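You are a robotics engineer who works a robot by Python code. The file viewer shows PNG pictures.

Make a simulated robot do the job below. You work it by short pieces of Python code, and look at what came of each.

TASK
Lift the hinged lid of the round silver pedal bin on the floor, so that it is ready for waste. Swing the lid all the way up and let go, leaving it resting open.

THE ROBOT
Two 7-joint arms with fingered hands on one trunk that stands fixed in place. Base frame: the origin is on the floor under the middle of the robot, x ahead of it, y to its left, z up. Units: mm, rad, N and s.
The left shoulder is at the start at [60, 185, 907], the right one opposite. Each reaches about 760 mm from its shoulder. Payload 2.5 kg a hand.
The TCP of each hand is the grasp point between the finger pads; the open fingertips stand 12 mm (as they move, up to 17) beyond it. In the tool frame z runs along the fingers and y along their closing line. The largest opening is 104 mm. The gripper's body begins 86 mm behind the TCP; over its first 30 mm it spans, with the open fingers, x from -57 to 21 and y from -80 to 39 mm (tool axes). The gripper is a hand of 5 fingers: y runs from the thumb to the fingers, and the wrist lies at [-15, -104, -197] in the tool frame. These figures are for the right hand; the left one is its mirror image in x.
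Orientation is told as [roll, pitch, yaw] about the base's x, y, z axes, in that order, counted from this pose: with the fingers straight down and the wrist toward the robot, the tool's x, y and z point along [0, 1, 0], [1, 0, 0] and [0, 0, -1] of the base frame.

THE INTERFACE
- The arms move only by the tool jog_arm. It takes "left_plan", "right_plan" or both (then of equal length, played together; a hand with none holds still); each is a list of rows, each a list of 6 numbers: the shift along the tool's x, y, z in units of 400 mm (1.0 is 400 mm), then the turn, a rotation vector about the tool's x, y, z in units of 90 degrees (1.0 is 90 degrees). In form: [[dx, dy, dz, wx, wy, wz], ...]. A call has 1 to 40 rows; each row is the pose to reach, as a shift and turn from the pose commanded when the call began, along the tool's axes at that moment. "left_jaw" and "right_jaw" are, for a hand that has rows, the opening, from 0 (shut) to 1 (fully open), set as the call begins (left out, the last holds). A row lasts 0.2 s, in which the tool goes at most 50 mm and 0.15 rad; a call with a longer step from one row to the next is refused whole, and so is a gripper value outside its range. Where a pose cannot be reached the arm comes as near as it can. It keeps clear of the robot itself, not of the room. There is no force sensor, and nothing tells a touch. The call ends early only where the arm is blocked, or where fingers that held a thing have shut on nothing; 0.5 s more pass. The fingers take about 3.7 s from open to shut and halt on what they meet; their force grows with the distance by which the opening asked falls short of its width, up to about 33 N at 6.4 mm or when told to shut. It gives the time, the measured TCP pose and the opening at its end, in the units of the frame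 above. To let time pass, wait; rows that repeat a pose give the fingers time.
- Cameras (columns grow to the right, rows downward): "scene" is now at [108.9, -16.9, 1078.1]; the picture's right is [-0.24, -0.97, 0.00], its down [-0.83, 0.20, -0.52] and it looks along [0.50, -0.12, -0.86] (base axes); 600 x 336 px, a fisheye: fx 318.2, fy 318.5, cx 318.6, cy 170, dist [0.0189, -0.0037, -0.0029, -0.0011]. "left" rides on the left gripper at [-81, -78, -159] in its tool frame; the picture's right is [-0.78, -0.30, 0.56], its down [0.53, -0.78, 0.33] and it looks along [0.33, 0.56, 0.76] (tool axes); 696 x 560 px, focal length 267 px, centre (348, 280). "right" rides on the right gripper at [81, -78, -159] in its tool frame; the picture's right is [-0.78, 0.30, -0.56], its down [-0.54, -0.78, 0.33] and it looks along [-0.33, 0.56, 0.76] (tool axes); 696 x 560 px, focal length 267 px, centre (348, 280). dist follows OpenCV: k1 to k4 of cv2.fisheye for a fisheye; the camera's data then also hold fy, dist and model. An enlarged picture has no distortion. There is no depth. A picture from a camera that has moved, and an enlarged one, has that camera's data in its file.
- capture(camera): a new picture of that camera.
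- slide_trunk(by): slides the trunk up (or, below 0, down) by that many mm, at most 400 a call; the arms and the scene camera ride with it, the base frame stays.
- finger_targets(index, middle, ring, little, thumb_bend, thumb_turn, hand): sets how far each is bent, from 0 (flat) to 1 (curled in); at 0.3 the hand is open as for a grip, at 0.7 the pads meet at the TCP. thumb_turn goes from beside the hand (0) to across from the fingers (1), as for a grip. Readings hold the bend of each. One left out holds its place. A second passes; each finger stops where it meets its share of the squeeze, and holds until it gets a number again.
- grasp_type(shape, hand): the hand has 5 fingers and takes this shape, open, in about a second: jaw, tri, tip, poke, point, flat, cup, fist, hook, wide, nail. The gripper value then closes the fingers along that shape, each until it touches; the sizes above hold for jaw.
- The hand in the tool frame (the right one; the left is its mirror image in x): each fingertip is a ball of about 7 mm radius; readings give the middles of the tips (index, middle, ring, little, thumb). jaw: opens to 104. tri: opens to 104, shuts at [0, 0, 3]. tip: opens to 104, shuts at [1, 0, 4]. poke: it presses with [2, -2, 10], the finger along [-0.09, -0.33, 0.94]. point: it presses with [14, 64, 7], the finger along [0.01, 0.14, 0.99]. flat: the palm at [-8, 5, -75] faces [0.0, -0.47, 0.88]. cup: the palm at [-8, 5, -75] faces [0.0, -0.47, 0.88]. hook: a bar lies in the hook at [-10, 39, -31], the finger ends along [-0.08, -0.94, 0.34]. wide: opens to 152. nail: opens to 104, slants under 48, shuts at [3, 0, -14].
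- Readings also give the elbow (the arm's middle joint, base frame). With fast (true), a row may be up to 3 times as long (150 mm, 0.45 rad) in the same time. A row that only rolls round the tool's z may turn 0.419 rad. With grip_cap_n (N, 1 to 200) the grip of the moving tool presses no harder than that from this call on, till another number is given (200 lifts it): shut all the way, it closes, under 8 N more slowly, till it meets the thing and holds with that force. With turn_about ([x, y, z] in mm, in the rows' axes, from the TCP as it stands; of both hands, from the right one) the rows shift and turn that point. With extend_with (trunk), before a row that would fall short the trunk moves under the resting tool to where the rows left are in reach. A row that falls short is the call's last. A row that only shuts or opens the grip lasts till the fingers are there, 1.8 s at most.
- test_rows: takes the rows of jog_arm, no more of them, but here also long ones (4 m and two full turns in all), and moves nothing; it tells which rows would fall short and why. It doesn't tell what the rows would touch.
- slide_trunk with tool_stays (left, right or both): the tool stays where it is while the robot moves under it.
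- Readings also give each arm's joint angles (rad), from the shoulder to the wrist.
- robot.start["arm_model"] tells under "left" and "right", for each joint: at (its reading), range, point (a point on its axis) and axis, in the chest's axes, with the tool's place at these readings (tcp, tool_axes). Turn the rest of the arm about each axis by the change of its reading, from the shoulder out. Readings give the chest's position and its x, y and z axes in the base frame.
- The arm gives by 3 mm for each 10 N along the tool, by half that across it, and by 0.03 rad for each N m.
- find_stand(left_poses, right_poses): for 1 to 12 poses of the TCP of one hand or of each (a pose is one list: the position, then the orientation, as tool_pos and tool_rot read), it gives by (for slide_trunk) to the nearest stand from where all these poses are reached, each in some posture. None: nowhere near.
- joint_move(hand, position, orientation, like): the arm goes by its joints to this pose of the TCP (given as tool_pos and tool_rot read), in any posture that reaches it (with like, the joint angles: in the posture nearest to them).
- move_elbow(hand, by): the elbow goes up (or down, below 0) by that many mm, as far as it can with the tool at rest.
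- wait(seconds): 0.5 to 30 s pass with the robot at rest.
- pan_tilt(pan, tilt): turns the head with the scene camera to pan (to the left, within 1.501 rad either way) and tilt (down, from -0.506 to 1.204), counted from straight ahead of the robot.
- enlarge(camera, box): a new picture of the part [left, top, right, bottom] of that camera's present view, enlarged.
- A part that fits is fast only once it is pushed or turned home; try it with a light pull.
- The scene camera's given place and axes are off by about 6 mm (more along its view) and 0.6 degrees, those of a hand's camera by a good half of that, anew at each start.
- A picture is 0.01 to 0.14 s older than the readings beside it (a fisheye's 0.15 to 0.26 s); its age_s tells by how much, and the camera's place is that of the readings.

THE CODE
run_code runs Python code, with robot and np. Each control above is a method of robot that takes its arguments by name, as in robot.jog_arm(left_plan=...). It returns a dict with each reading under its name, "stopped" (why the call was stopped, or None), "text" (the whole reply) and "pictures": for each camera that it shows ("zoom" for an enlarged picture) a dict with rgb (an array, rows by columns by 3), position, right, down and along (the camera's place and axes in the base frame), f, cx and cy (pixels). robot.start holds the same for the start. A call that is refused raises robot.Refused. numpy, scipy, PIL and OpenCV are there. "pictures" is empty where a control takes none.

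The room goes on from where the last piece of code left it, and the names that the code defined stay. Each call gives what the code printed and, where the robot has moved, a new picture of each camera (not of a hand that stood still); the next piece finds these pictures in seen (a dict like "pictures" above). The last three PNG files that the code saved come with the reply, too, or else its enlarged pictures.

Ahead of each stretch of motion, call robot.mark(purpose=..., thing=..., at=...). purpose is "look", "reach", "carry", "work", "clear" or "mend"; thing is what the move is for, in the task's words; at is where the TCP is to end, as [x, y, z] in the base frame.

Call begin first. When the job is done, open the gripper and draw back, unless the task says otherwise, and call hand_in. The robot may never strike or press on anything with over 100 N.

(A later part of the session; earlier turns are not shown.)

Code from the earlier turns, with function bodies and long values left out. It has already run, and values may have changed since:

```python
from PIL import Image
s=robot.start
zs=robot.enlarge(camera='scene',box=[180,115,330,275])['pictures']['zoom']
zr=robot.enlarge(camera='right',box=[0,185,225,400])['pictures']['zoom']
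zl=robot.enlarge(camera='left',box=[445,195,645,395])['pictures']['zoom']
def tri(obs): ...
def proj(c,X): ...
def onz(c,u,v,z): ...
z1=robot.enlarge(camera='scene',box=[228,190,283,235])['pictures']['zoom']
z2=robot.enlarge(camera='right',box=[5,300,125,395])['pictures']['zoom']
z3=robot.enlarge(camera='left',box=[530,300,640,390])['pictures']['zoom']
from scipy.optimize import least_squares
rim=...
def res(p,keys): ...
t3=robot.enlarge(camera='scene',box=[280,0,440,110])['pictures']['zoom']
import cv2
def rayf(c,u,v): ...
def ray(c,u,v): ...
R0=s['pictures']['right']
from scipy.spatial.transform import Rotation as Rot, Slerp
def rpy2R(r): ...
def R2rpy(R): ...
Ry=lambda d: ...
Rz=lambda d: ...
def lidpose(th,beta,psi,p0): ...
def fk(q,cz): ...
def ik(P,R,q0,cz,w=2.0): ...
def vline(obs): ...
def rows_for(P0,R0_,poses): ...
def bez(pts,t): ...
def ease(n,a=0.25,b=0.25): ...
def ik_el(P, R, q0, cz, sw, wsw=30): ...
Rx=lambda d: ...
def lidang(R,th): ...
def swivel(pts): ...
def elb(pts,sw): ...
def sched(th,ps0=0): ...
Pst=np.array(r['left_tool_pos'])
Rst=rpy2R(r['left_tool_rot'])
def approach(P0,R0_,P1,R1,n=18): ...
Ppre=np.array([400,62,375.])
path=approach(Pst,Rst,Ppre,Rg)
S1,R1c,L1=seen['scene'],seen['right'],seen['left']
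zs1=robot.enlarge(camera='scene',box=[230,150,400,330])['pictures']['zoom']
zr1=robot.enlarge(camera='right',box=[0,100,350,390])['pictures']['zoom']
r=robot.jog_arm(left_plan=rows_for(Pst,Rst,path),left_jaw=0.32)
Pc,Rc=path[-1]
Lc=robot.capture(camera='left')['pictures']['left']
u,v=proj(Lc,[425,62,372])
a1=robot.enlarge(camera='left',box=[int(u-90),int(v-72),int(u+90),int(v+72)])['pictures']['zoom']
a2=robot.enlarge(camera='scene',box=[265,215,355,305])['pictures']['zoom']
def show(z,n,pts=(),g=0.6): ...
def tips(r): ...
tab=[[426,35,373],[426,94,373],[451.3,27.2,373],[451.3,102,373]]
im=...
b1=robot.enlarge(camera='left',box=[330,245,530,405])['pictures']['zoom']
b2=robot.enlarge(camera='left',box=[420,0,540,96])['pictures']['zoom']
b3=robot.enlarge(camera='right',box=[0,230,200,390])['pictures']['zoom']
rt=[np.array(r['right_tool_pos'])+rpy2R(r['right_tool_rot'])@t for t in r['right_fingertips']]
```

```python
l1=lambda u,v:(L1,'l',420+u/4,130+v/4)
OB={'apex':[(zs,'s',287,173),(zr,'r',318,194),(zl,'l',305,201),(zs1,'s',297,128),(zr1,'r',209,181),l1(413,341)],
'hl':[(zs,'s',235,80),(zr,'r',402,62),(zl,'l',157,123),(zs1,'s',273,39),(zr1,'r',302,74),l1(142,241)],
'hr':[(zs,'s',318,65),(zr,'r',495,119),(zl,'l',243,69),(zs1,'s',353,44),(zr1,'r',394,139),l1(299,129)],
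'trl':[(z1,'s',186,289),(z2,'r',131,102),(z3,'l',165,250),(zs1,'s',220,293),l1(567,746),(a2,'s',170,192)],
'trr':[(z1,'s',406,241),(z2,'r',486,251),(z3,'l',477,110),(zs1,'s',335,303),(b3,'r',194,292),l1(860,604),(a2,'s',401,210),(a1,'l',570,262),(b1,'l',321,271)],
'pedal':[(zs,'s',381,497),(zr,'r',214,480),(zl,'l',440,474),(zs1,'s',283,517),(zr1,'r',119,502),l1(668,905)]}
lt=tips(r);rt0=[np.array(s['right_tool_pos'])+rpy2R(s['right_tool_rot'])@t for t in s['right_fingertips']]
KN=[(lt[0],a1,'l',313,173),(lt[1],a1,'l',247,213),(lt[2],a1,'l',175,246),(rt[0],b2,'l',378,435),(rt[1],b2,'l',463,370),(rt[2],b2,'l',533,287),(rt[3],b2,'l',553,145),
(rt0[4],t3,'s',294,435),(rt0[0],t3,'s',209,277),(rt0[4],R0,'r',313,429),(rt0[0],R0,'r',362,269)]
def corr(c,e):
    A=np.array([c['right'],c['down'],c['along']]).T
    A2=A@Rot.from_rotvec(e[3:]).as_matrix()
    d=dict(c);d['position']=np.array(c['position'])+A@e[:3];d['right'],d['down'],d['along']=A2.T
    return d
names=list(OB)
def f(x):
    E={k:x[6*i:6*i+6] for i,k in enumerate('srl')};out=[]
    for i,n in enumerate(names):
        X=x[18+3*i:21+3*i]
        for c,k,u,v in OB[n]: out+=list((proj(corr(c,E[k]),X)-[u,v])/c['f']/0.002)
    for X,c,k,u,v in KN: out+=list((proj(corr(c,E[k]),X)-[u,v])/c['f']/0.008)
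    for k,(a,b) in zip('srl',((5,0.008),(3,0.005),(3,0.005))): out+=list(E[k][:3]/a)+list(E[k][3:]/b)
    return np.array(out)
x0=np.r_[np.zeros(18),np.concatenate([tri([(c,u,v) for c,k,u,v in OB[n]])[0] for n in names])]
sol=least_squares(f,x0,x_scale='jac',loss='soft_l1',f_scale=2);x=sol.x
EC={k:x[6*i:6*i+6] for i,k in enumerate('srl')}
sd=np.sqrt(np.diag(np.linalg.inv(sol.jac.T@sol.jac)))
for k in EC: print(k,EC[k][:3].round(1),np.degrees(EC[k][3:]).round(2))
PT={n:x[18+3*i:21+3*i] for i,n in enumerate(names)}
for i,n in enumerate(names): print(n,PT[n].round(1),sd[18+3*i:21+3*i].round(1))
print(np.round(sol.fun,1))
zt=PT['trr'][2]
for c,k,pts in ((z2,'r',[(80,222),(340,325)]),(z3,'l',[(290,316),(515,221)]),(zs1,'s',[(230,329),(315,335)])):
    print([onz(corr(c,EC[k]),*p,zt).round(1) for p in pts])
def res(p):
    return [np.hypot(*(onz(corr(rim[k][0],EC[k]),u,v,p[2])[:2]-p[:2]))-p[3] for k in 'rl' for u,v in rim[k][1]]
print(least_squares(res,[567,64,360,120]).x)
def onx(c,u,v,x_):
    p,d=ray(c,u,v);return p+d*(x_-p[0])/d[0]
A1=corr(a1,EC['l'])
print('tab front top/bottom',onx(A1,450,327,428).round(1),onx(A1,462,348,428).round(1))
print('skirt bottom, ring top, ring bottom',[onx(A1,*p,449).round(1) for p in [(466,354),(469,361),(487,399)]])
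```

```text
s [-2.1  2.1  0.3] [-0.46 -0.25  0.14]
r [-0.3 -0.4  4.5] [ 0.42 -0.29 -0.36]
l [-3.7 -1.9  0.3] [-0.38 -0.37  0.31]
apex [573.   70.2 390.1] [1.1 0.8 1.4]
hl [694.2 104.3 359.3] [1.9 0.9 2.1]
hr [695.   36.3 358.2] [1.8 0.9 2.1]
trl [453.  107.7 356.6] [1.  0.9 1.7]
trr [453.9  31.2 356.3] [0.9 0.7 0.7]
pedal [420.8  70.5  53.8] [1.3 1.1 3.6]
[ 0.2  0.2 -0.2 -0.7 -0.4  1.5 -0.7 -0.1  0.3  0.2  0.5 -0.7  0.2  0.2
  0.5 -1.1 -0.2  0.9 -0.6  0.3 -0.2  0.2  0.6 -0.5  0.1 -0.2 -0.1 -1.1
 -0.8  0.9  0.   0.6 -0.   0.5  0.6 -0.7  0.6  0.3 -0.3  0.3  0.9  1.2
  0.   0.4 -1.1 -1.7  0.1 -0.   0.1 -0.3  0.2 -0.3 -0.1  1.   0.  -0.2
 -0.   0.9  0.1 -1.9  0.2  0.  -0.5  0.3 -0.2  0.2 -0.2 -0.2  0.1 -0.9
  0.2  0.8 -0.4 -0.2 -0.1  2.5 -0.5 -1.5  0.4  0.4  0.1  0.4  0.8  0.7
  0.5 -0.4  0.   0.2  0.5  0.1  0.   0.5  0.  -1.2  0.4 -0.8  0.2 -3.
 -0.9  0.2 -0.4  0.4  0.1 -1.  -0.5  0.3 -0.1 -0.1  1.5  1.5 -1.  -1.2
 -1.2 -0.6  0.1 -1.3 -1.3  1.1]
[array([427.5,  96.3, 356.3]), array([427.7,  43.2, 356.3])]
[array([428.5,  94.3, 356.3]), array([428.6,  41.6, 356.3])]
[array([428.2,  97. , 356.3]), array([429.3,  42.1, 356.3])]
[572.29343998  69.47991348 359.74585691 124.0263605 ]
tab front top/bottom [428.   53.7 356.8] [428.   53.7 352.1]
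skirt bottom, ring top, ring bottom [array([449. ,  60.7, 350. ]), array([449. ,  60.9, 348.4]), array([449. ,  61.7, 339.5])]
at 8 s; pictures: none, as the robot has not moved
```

```python
H=np.array([690,69.5,352.])
Pg,Rg=lidpose(0,15,0,[438.5,66,356.5])
sl=Slerp([0,1],Rot.from_matrix([Rc,Rg]))
path=[(bez([Pc,[412,65,357.5],Pg],t),sl(min(1,t)).as_matrix()) for t in ease(7,0.25,0.4)]
robot.mark(purpose='reach',thing='lid of the pedal bin',at=Pg.tolist())
r=robot.jog_arm(left_plan=rows_for(Pc,Rc,path),left_jaw=0.24,grip_cap_n=8)
Pc,Rc=path[-1]
print(r['stopped'],r['left_tool_pos'],r['left_tool_rot'],r['left_grip_width'],np.round(tips(r),1))
tab=[[428,42,356.5],[428,97,356.5],[453.9,31.2,356.4],[453,107.7,356.5]]
def look(th=0,sbox=None):
    global a1,a2,a3
    T=[H+Ry(th)@(np.array(p)-H) for p in tab]
    a1=corr(robot.enlarge(camera='left',box=[305,270,445,382])['pictures']['zoom'],EC['l'])
    a2=corr(robot.enlarge(camera='scene',box=sbox or [265,205,355,295])['pictures']['zoom'],EC['s'])
    a3=corr(robot.enlarge(camera='right',box=[0,30,420,370])['pictures']['zoom'],EC['r'])
    rimp=[H+Ry(th)@(np.array([572.3+124*np.cos(a),69.5+124*np.sin(a),350])-H) for a in np.linspace(0,2*np.pi,36,endpoint=False)]
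    show(a1,'a1',T+tips(r));show(a2,'a2',T+tips(r)+rimp);show(a3,'a3',T+tips(r)+rimp)
look()
```

```text
None [438.9, 64.9, 356.7] [0.013, -1.309, -0.015] 23.8 [[447.8  58.2 374.4]
 [448.   75.3 375.1]
 [443.9  91.6 376.2]
 [433.9 106.9 381.7]
 [436.8  64.7 336.6]]
at 10 s; pictures: scene, left, a1.png, a2.png, a3.png
```

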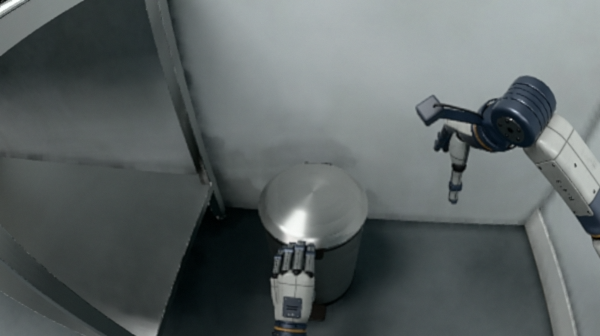

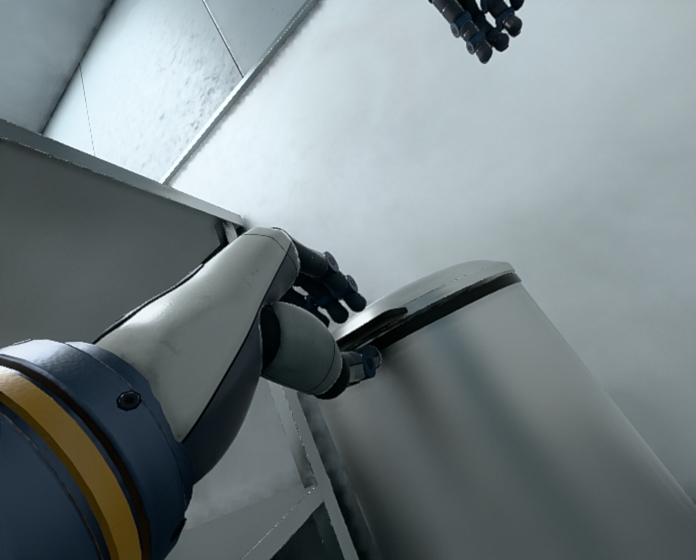

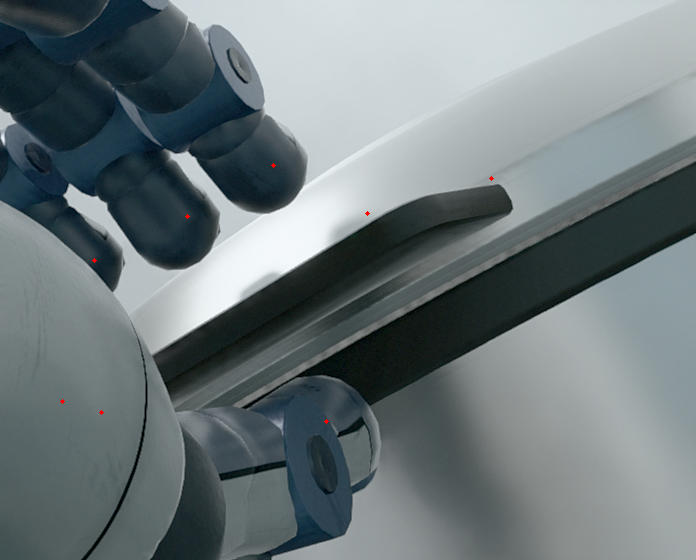

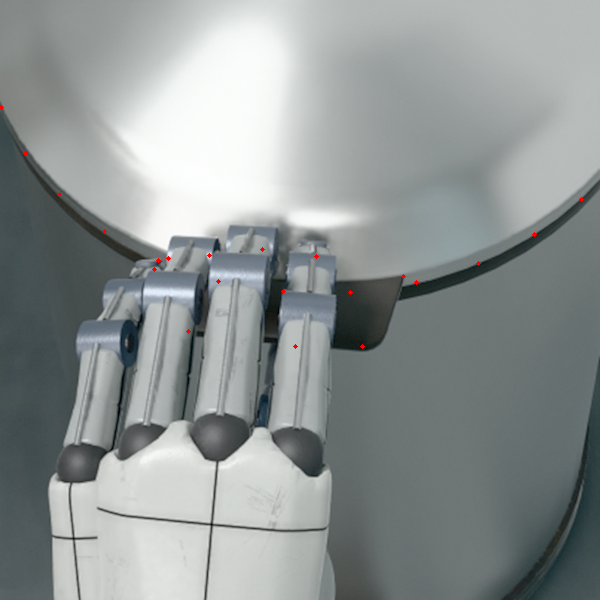

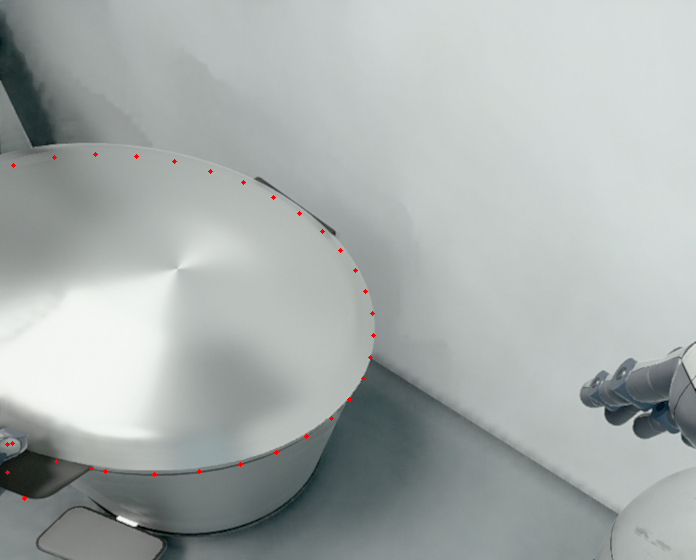

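```python
TH=np.array([0,-11.5,3.])
def arc(th,p0=(438.5,66,344.6)):
    be=np.interp(th,[0,80,100,110],[15,-18,-33,-45]);ps=np.interp(th,[0,90],[0,-8])
    P,R=lidpose(th,be,ps,p0)
    return P-R@TH,R
path=[(Pc,Rc)]+[arc(50*t) for t in ease(12,0.3,0.15)]
print(robot.test_rows(left_plan=rows_for(Pc,Rc,path+[arc(t) for t in range(55,106,5)]))['text'])
robot.mark(purpose='work',thing='lid of the pedal bin',at=path[-1][0].round().tolist())
r=robot.jog_arm(left_plan=rows_for(Pc,Rc,path),left_jaw=0.09,grip_cap_n=8)
Pc,Rc=path[-1]
print(r['stopped'],Pc.round(1),r['left_tool_pos'],r['left_tool_rot'],r['left_grip_width'],r['left_elbow'],np.round(tips(r),1))
look(50,[230,90,400,260])
```

```text
every row is in reach
left fingertips at the last pose, as now bent (base frame): [[777.0, 60.0, 608.0], [778.0, 77.0, 606.0], [778.0, 93.0, 607.0], [776.0, 109.0, 618.0], [741.0, 66.0, 592.0]]
None [528.6  66.2 550.2] [528.7, 67.1, 548.2] [-0.077, -0.792, 0.0] 9.5 [198.2, 315.4, 532.3] [[539.7  61.3 553.7]
 [540.6  77.9 553.5]
 [539.3  94.1 555.8]
 [533.  111.4 563.9]
 [523.4  67.4 537.6]]
at 13 s; pictures: scene, left, a1.png, a2.png, a3.png
```

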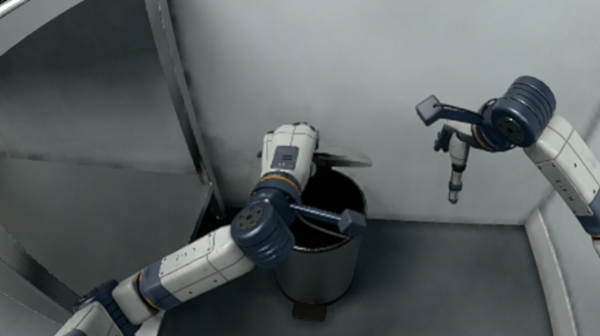

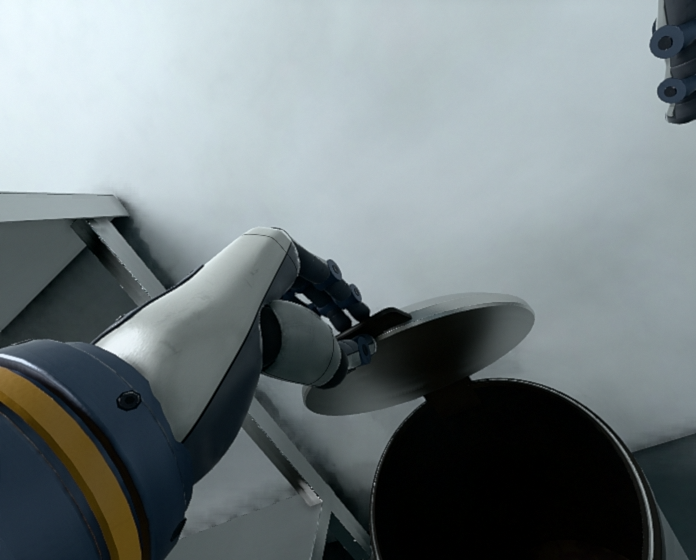

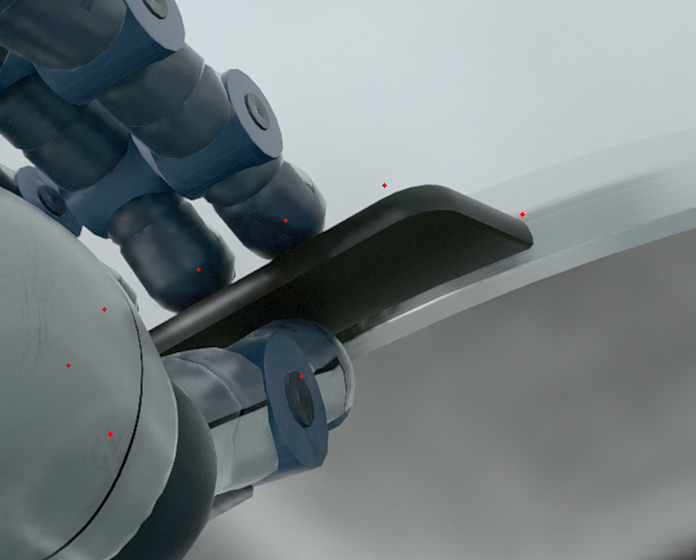

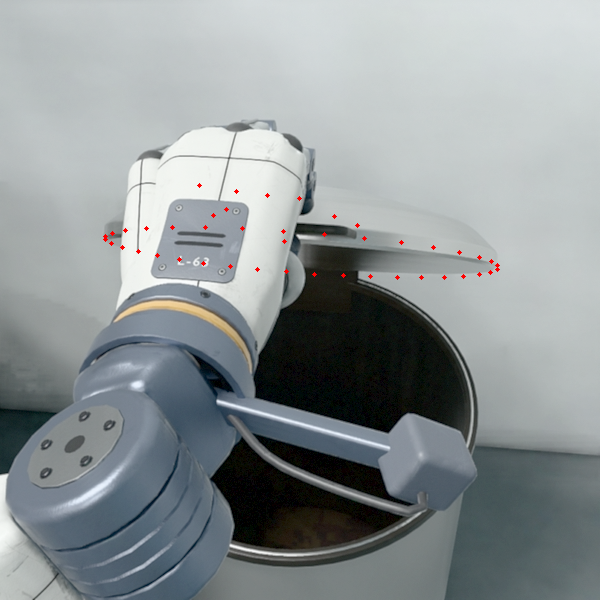

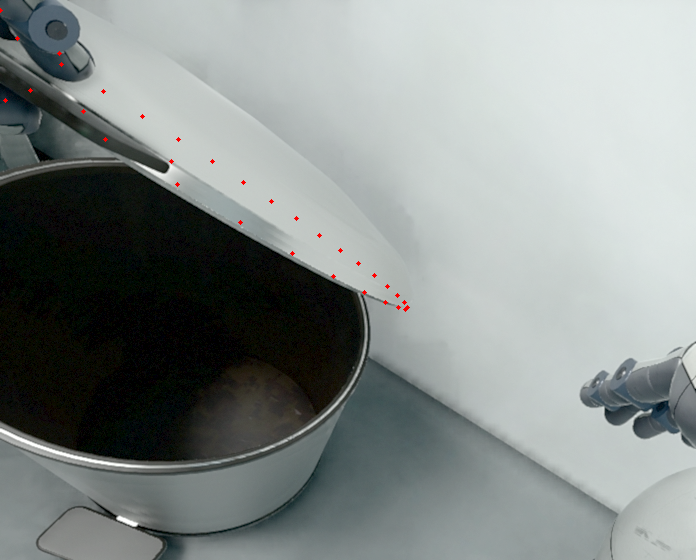

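```python
X,e=tri([(a1,524,221),(a2,355,227),(a3,170,163)]);print('tab root',X,e,H+Ry(50)@(np.array(tab[2])-H))
path=[arc(50+35*t) for t in ease(9,0.2,0.4)]
robot.mark(purpose='work',thing='lid of the pedal bin',at=path[-1][0].round().tolist())
r=robot.jog_arm(left_plan=rows_for(Pc,Rc,path))
Pc,Rc=path[-1]
print(r['stopped'],Pc.round(1),r['left_tool_pos'],r['left_tool_rot'],r['left_grip_width'],r['left_elbow'],np.round(tips(r),1))
look(85,[230,80,400,250])
```

```text
tab root [541.3  31.7 534.4] [0.3, 0.4, 0.2] [541.6084409  31.2       535.6913585]
None [669.6  66.4 609.7] [669.6, 65.7, 608.8] [-0.13, -0.465, 0.003] 10.1 [303.3, 251.1, 628.4] [[681.6  59.7 610.7]
 [682.8  76.2 609.5]
 [682.7  92.6 611.4]
 [679.6 110.4 620.2]
 [659.1  65.9 600.6]]
at 15 s; pictures: scene, left, a1.png, a2.png, a3.png
```

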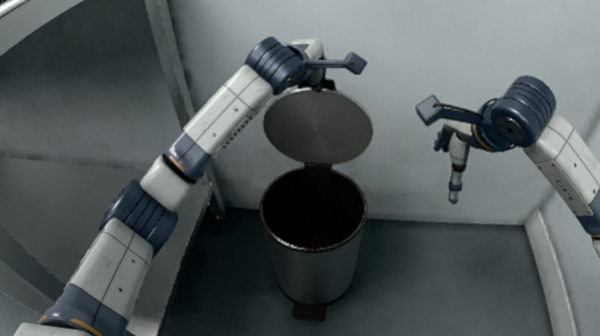

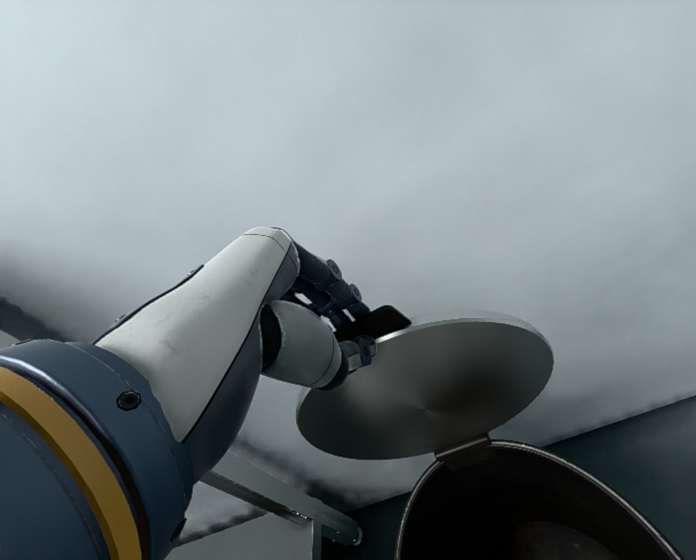

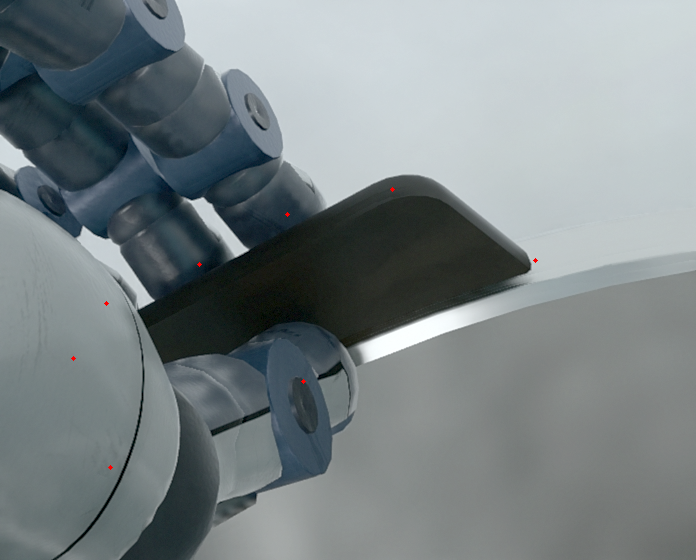

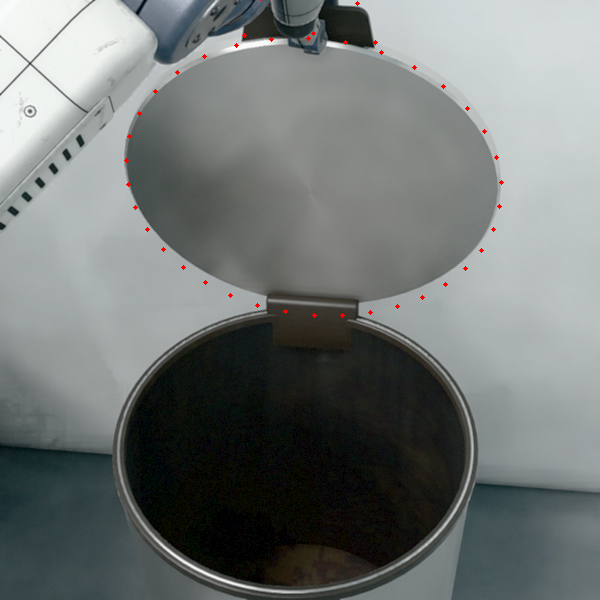

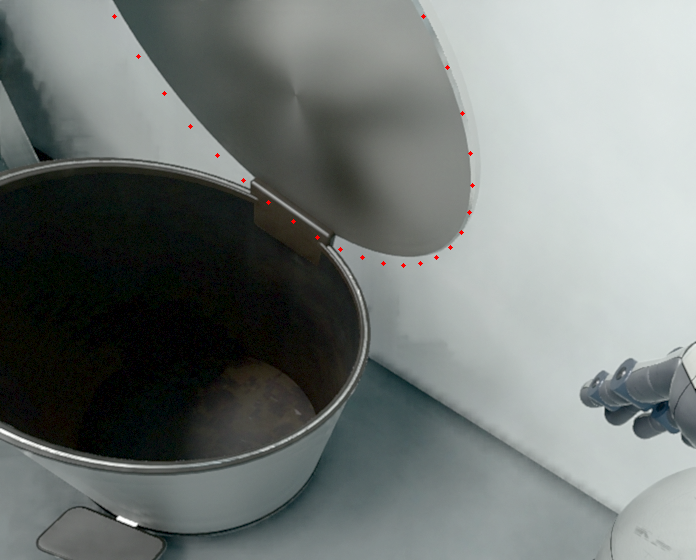

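```python
Lf=corr(seen['left'],EC['l'])
obs=[(a3,[(116,2),(150,58),(200,128),(245,176),(350,243),(405,256),(450,240),(469,200),(466,140),(445,70),(414,2)]),
(a2,[(127,160),(150,223),(200,269),(260,295),(370,300),(440,279),(485,232),(498,185),(480,130),(430,79),(380,54),(240,50),(180,77),(140,118)]),
(Lf,[(297,415),(320,450),(370,459),(430,452),(490,430),(535,395),(553,360),(530,331),(470,319)])]
ang=np.linspace(0,2*np.pi,2000)
def rimres(p,obs):
    Hh=np.array([p[0],69.5,p[1]])
    C=Hh+(np.stack([572.3+p[3]*np.cos(ang),p[4]+p[3]*np.sin(ang),np.full_like(ang,349)],1)-Hh)@Ry(p[2]).T
    out=[]
    for c,pts in obs:
        U=proj(c,C)
        for q_ in pts:
            i=min(np.argmin(((U-q_)**2).sum(1)),len(U)-2);t=U[i+1]-U[i];t/=np.linalg.norm(t);d=q_-U[i]
            out.append(t[0]*d[1]-t[1]*d[0])
    return np.array(out)
so=least_squares(rimres,[693,350,84,123,69.5],args=(obs,),diff_step=1e-4);print(so.x.round(1),so.fun.round(1))
ref=R1c
def binshift(c):
    out=[]
    g0=cv2.cvtColor(ref['rgb'],cv2.COLOR_RGB2GRAY).astype(np.float32);g1=cv2.cvtColor(c['rgb'],cv2.COLOR_RGB2GRAY).astype(np.float32)
    for (l,t,rr,b) in ((20,338,105,388),):
        T=cv2.resize(g0[t:b,l:rr],None,fx=4,fy=4,interpolation=cv2.INTER_CUBIC);I=cv2.resize(g1[t-12:b+12,l-12:rr+12],None,fx=4,fy=4,interpolation=cv2.INTER_CUBIC)
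        m=cv2.matchTemplate(I,T,cv2.TM_CCOEFF_NORMED);_,mx,_,loc=cv2.minMaxLoc(m);out.append((loc[0]/4-12,loc[1]/4-12,round(mx,2)))
    return out
R85=robot.capture(camera='right')['pictures']['right']
print(binshift(R85))
```

```text
[695.2 350.4  82.9 121.6  69.5] [ 1.5  0.9 -2.8 -4.1  0.7  1.7  1.  -0.1  0.3  0.  -1.9 -1.6 -0.2 -0.3
  0.   2.  -1.4  0.5 -0.3  1.   0.2 -0.4  3.6  4.3  1.6 -5.3 -3.2 -0.3
  0.5  1.1  3.  -0.5 -1.7 -4.2]
[(-11.5, 11.75, 0.63)]
at 15 s; pictures: none, as the robot has not moved
```

```python
zr85=robot.enlarge(camera='right',box=[0,100,350,390])['pictures']['zoom']
zs85=robot.enlarge(camera='scene',box=[230,150,400,330])['pictures']['zoom']
def cmp(a,b,n):
    g=lambda z:cv2.createCLAHE(3,(6,6)).apply(cv2.cvtColor(z['rgb'],cv2.COLOR_RGB2GRAY))
    Image.fromarray(np.dstack([g(a),g(b),g(b)])).save(n+'.png')
cmp(zr1,zr85,'c1');cmp(zs1,zs85,'c2')
hz=robot.enlarge(camera='left',box=[405,400,525,496])['pictures']['zoom'];show(hz,'hz',g=0.5)
```

```text
at 15 s; pictures: c1.png, c2.png, hz.png
```

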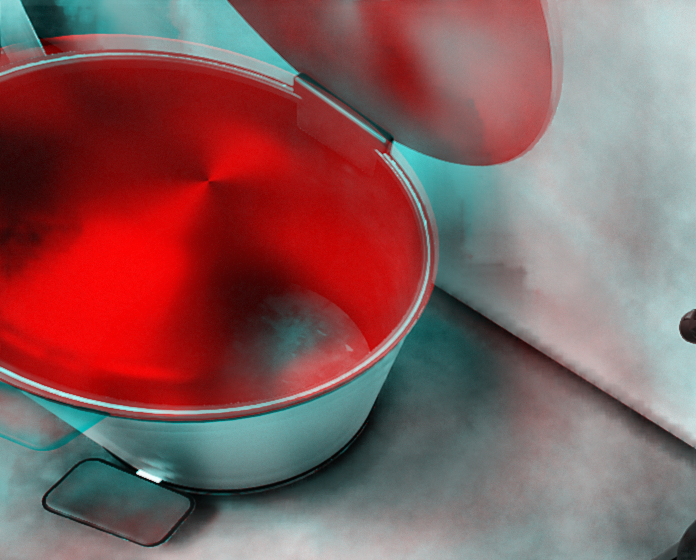

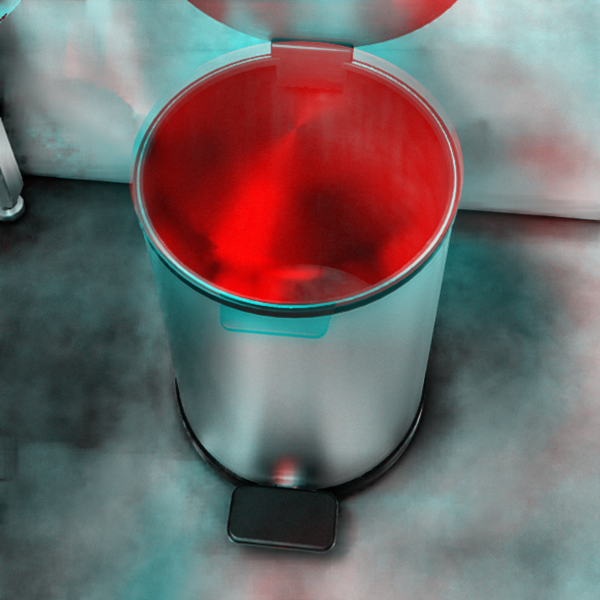

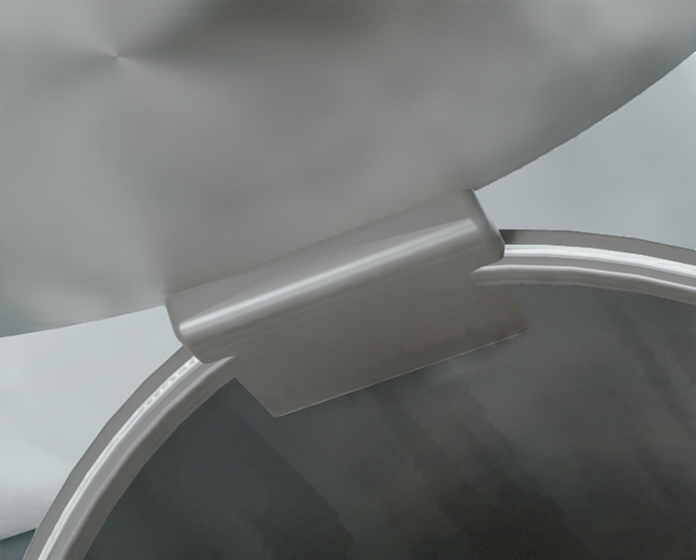

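```python
thumb=Pc+Rc@TH
H=np.array([695,69.5,350.]);p0n=H+Ry(-83)@(thumb-H);print(p0n)
def arc2(th):
    be=np.interp(th,[83,100,110],[-19.75,-35,-48]);ps=np.interp(th,[83,100],[-7.56,-11])
    P,R=lidpose(th,be,ps,p0n)
    return P-R@TH,R
def hp(c):
    g=cv2.cvtColor(c['rgb'],cv2.COLOR_RGB2GRAY).astype(np.float32)
    return cv2.GaussianBlur(g,(0,0),0.7)-cv2.GaussianBlur(g,(0,0),3)
G0=hp(R85)
def binshift(c):
    g1=hp(c);l,t,rr,b=(20,190,235,330)
    T=cv2.resize(G0[t:b,l:rr],None,fx=4,fy=4,interpolation=cv2.INTER_CUBIC);I=cv2.resize(g1[t-12:b+12,l-12:rr+12],None,fx=4,fy=4,interpolation=cv2.INTER_CUBIC)
    _,mx,_,loc=cv2.minMaxLoc(cv2.matchTemplate(I,T,cv2.TM_CCOEFF_NORMED));return loc[0]/4-12,loc[1]/4-12,round(mx,2)
print(robot.test_rows(left_plan=rows_for(Pc,Rc,[arc2(t) for t in (87.5,92,96.5,101,105.5,108,110)]))['text'])
thc=83
def step(to):
    global thc,Pc,Rc,r
    path=[arc2(thc+(to-thc)*t) for t in (0.35,0.7,1)]
    robot.mark(purpose='work',thing='lid of the pedal bin',at=path[-1][0].round().tolist())
    r=robot.jog_arm(left_plan=rows_for(Pc,Rc,path));Pc,Rc=path[-1];thc=to
    sh=binshift(robot.capture(camera='right')['pictures']['right'])
    lag=Pc-np.array(r['left_tool_pos'])
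    print(to,r['stopped'],'lag',lag.round(1),'grip',r['left_grip_width'],r['left_fingertips'][0],r['left_fingertips'][4],'bin',sh)
    return r['stopped'] or lag[0]>2.5 or np.hypot(*sh[:2])>1.0 or r['left_grip_width']>13.5
for to in (87.5,92,96.5,101):
    if step(to): break
look(thc,[230,70,410,250])
```

```text
[440.80051171  66.         346.66273923]
left hand would fall short: row 5, 6, 7 (row 5: the arm is stretched; short by 4.0 mm and 0.0 rad; no clear posture reaches the last pose from here; with extend_with the robot looks for a place from which the rows are in reach)
left fingertips at the last pose, as now bent (base frame): [[800.0, 60.0, 600.0], [801.0, 76.0, 597.0], [801.0, 93.0, 597.0], [799.0, 111.0, 606.0], [778.0, 66.0, 588.0]]
87.5 None lag [0.1 0.5 1.7] grip 10.2 [-5.5, 11.6, 4.4] [0.6, -13.1, 2.6] bin (0.0, 0.0, 0.98)
92 None lag [-0.8  0.3  1.3] grip 10.3 [-5.5, 11.6, 4.4] [0.6, -13.1, 2.6] bin (0.0, 0.0, 0.98)
96.5 None lag [ 2.  -0.5 -2.3] grip 9.7 [-5.5, 11.6, 4.4] [0.1, -17.4, 2.9] bin (0.75, -1.0, 0.97)
at 18 s; pictures: scene, left, a1.png, a2.png, a3.png
```

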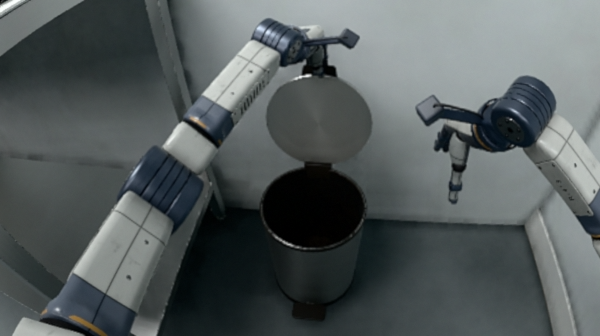

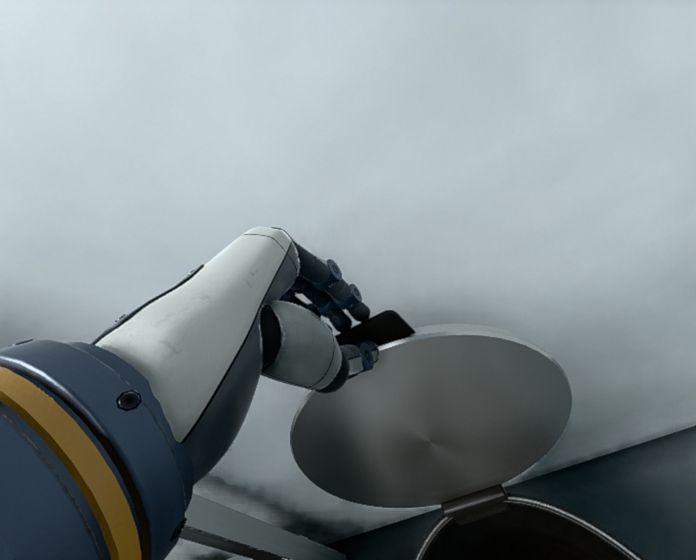

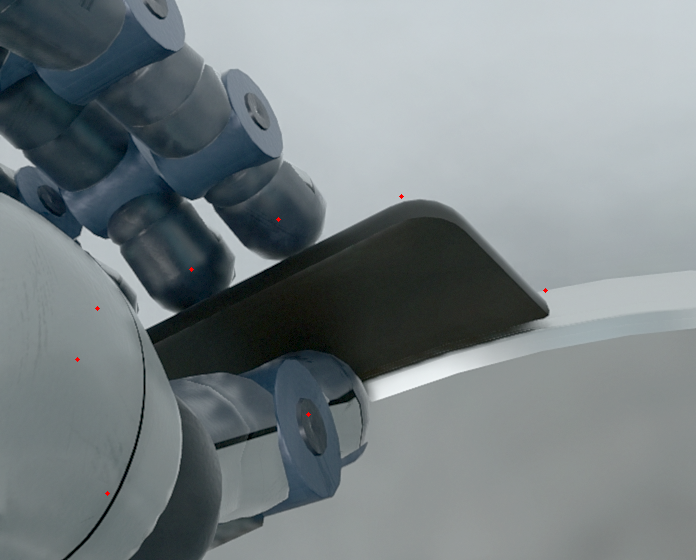

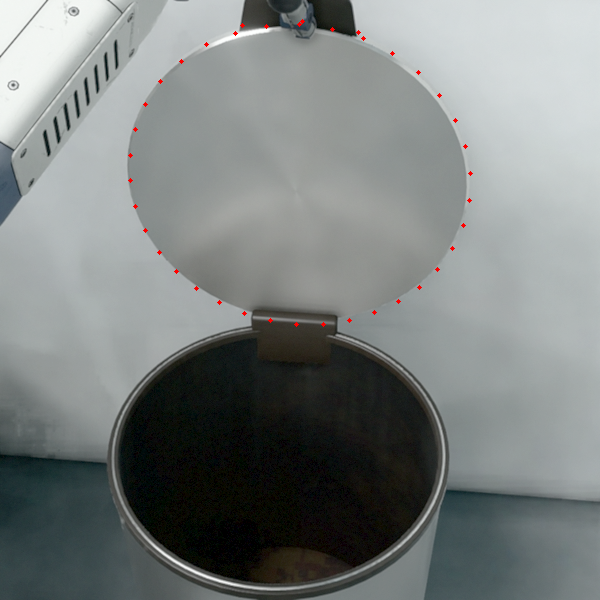

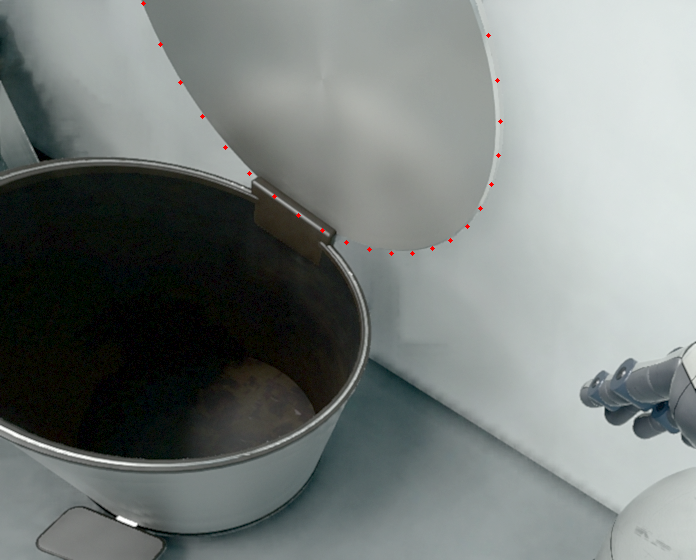

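```python
Pend=np.array([530,100,690.])
path=[(bez([Pc,Pc+[-22,4,62],Pend+[90,-15,5],Pend],t),Rc) for t in ease(15,0.45,0.3)]
for P,R in path[:6]: print(P.round(1))
t_=robot.test_rows(left_plan=rows_for(Pc,Rc,path))['text'];print(t_)
assert t_.startswith('every row')
robot.mark(purpose='clear',thing='lid of the pedal bin',at=Pend.tolist())
r=robot.jog_arm(left_plan=rows_for(Pc,Rc,path),left_jaw=1.0);Pc,Rc=path[-1]
print(r['text'])
print(binshift(robot.capture(camera='right')['pictures']['right']))
look(95,[220,50,420,250])
zs2=robot.enlarge(camera='scene',box=[230,150,400,330])['pictures']['zoom'];cmp(zs1,zs2,'c2')
```

```text
[729.1  66.6 612. ]
[727.3  66.9 616.3]
[723.9  67.5 623.1]
[718.3  68.5 632.1]
[709.5  70.  642.6]
[696.5  72.2 654. ]
every row is in reach
left fingertips at the last pose, as now bent (base frame): [[543.0, 93.0, 691.0], [544.0, 110.0, 689.0], [544.0, 126.0, 690.0], [542.0, 144.0, 699.0], [517.0, 99.0, 678.0]]
t: 21.5
left_tool_pos: [530.3, 99.4, 688.3]
left_tool_rot: [-0.178, -0.443, 0.003]
left_grip_width: 96.2
left_shape: jaw
left_bend: [0.31, 0.3, 0.3, 0.3, 0.34, 0.97]
left_fingertips: [[-5.7, 57.9, 3.4], [11.3, 59.1, 3.5], [28.0, 59.5, 0.8], [43.0, 56.8, -18.5], [-0.2, -60.6, 1.8]]
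left_joint angles: [1.127, 0.592, -0.651, 2.049, 0.581, -1.576, 0.901]
left_elbow: [275.5, 327.4, 640.8]
right_tool_pos: [496.3, -165.7, 561.4]
right_tool_rot: [0.001, 0.0, 0.0]
right_grip_width: 103.7
right_shape: jaw
right_bend: [0.3, 0.3, 0.3, 0.3, 0.3, 0.97]
right_fingertips: [[5.4, 56.9, 2.7], [-10.4, 58.3, 3.4], [-27.8, 58.9, -0.3], [-42.4, 56.6, -19.4], [-0.6, -58.6, 2.1]]
right_joint angles: [1.131, 0.805, -0.895, 1.934, -2.272, 1.595, -2.276]
right_elbow: [243.0, -367.8, 652.0]
left joints allow a turn about the tool's z of: [3.491, -2.618]
trunk travel left (down, up): [-122.0, 818.0]
chest position: [0.2, 0.5, 727.0]
chest axes: [[1.0, 0.0, 0.0], [0.0, 1.0, 0.0], [0.0, 0.0, 1.0]]
head pan, tilt: [0.098, 0.782]
(0.0, 0.0, 0.97)
at 22 s; pictures: scene, left, a2.png, a3.png, c2.png
```

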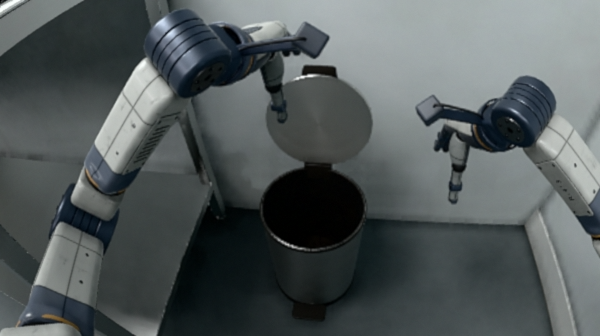

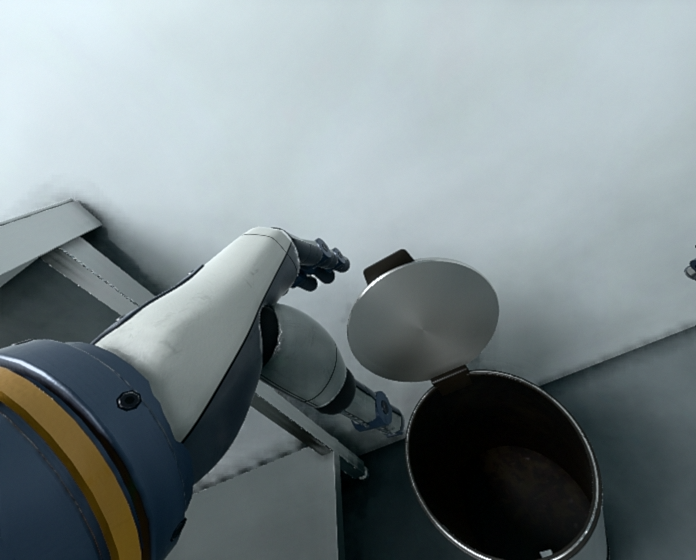

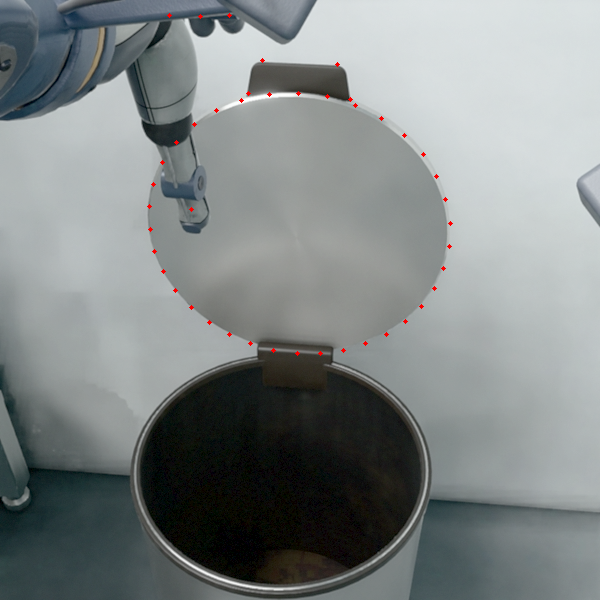

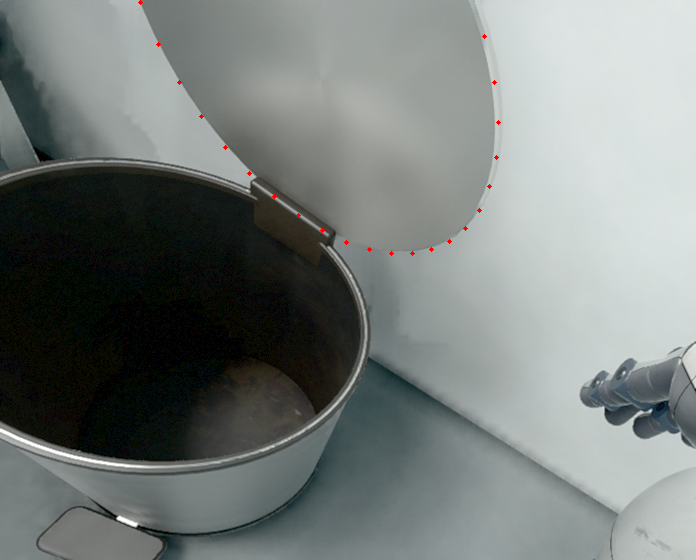

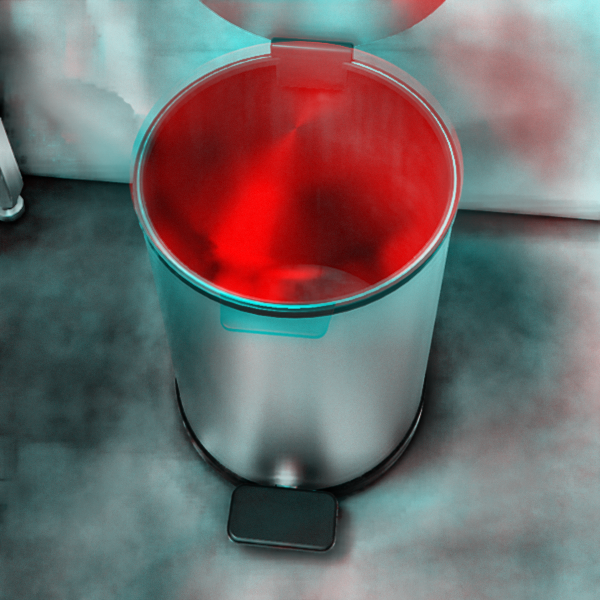

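```python
before=a3
r=robot.wait(seconds=1.5)
after=robot.enlarge(camera='right',box=[0,30,420,370])['pictures']['zoom'];cmp(before,after,'c1')
print(r['t'],r['left_grip_width'])
```

```text
25.8 96.2
at 26 s; pictures: scene, c1.png
```

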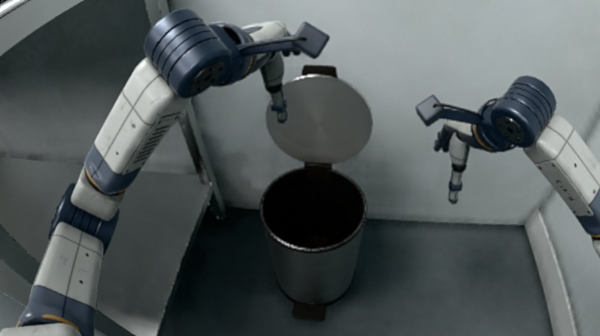

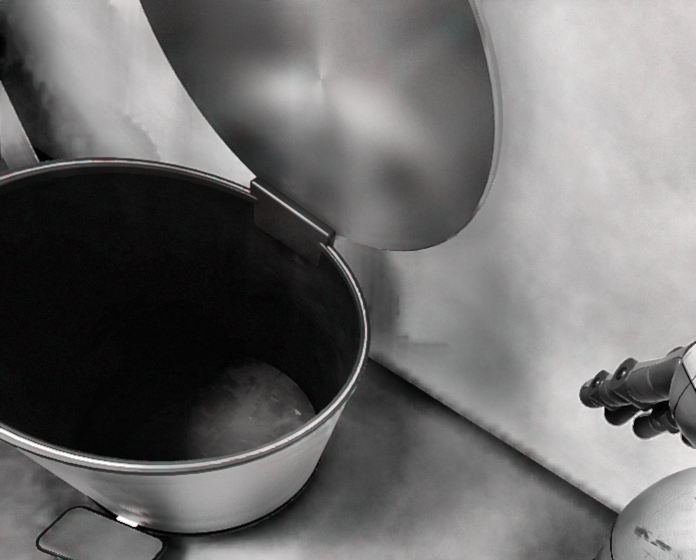

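Request:
hand_in()

```text
Handed in.
```

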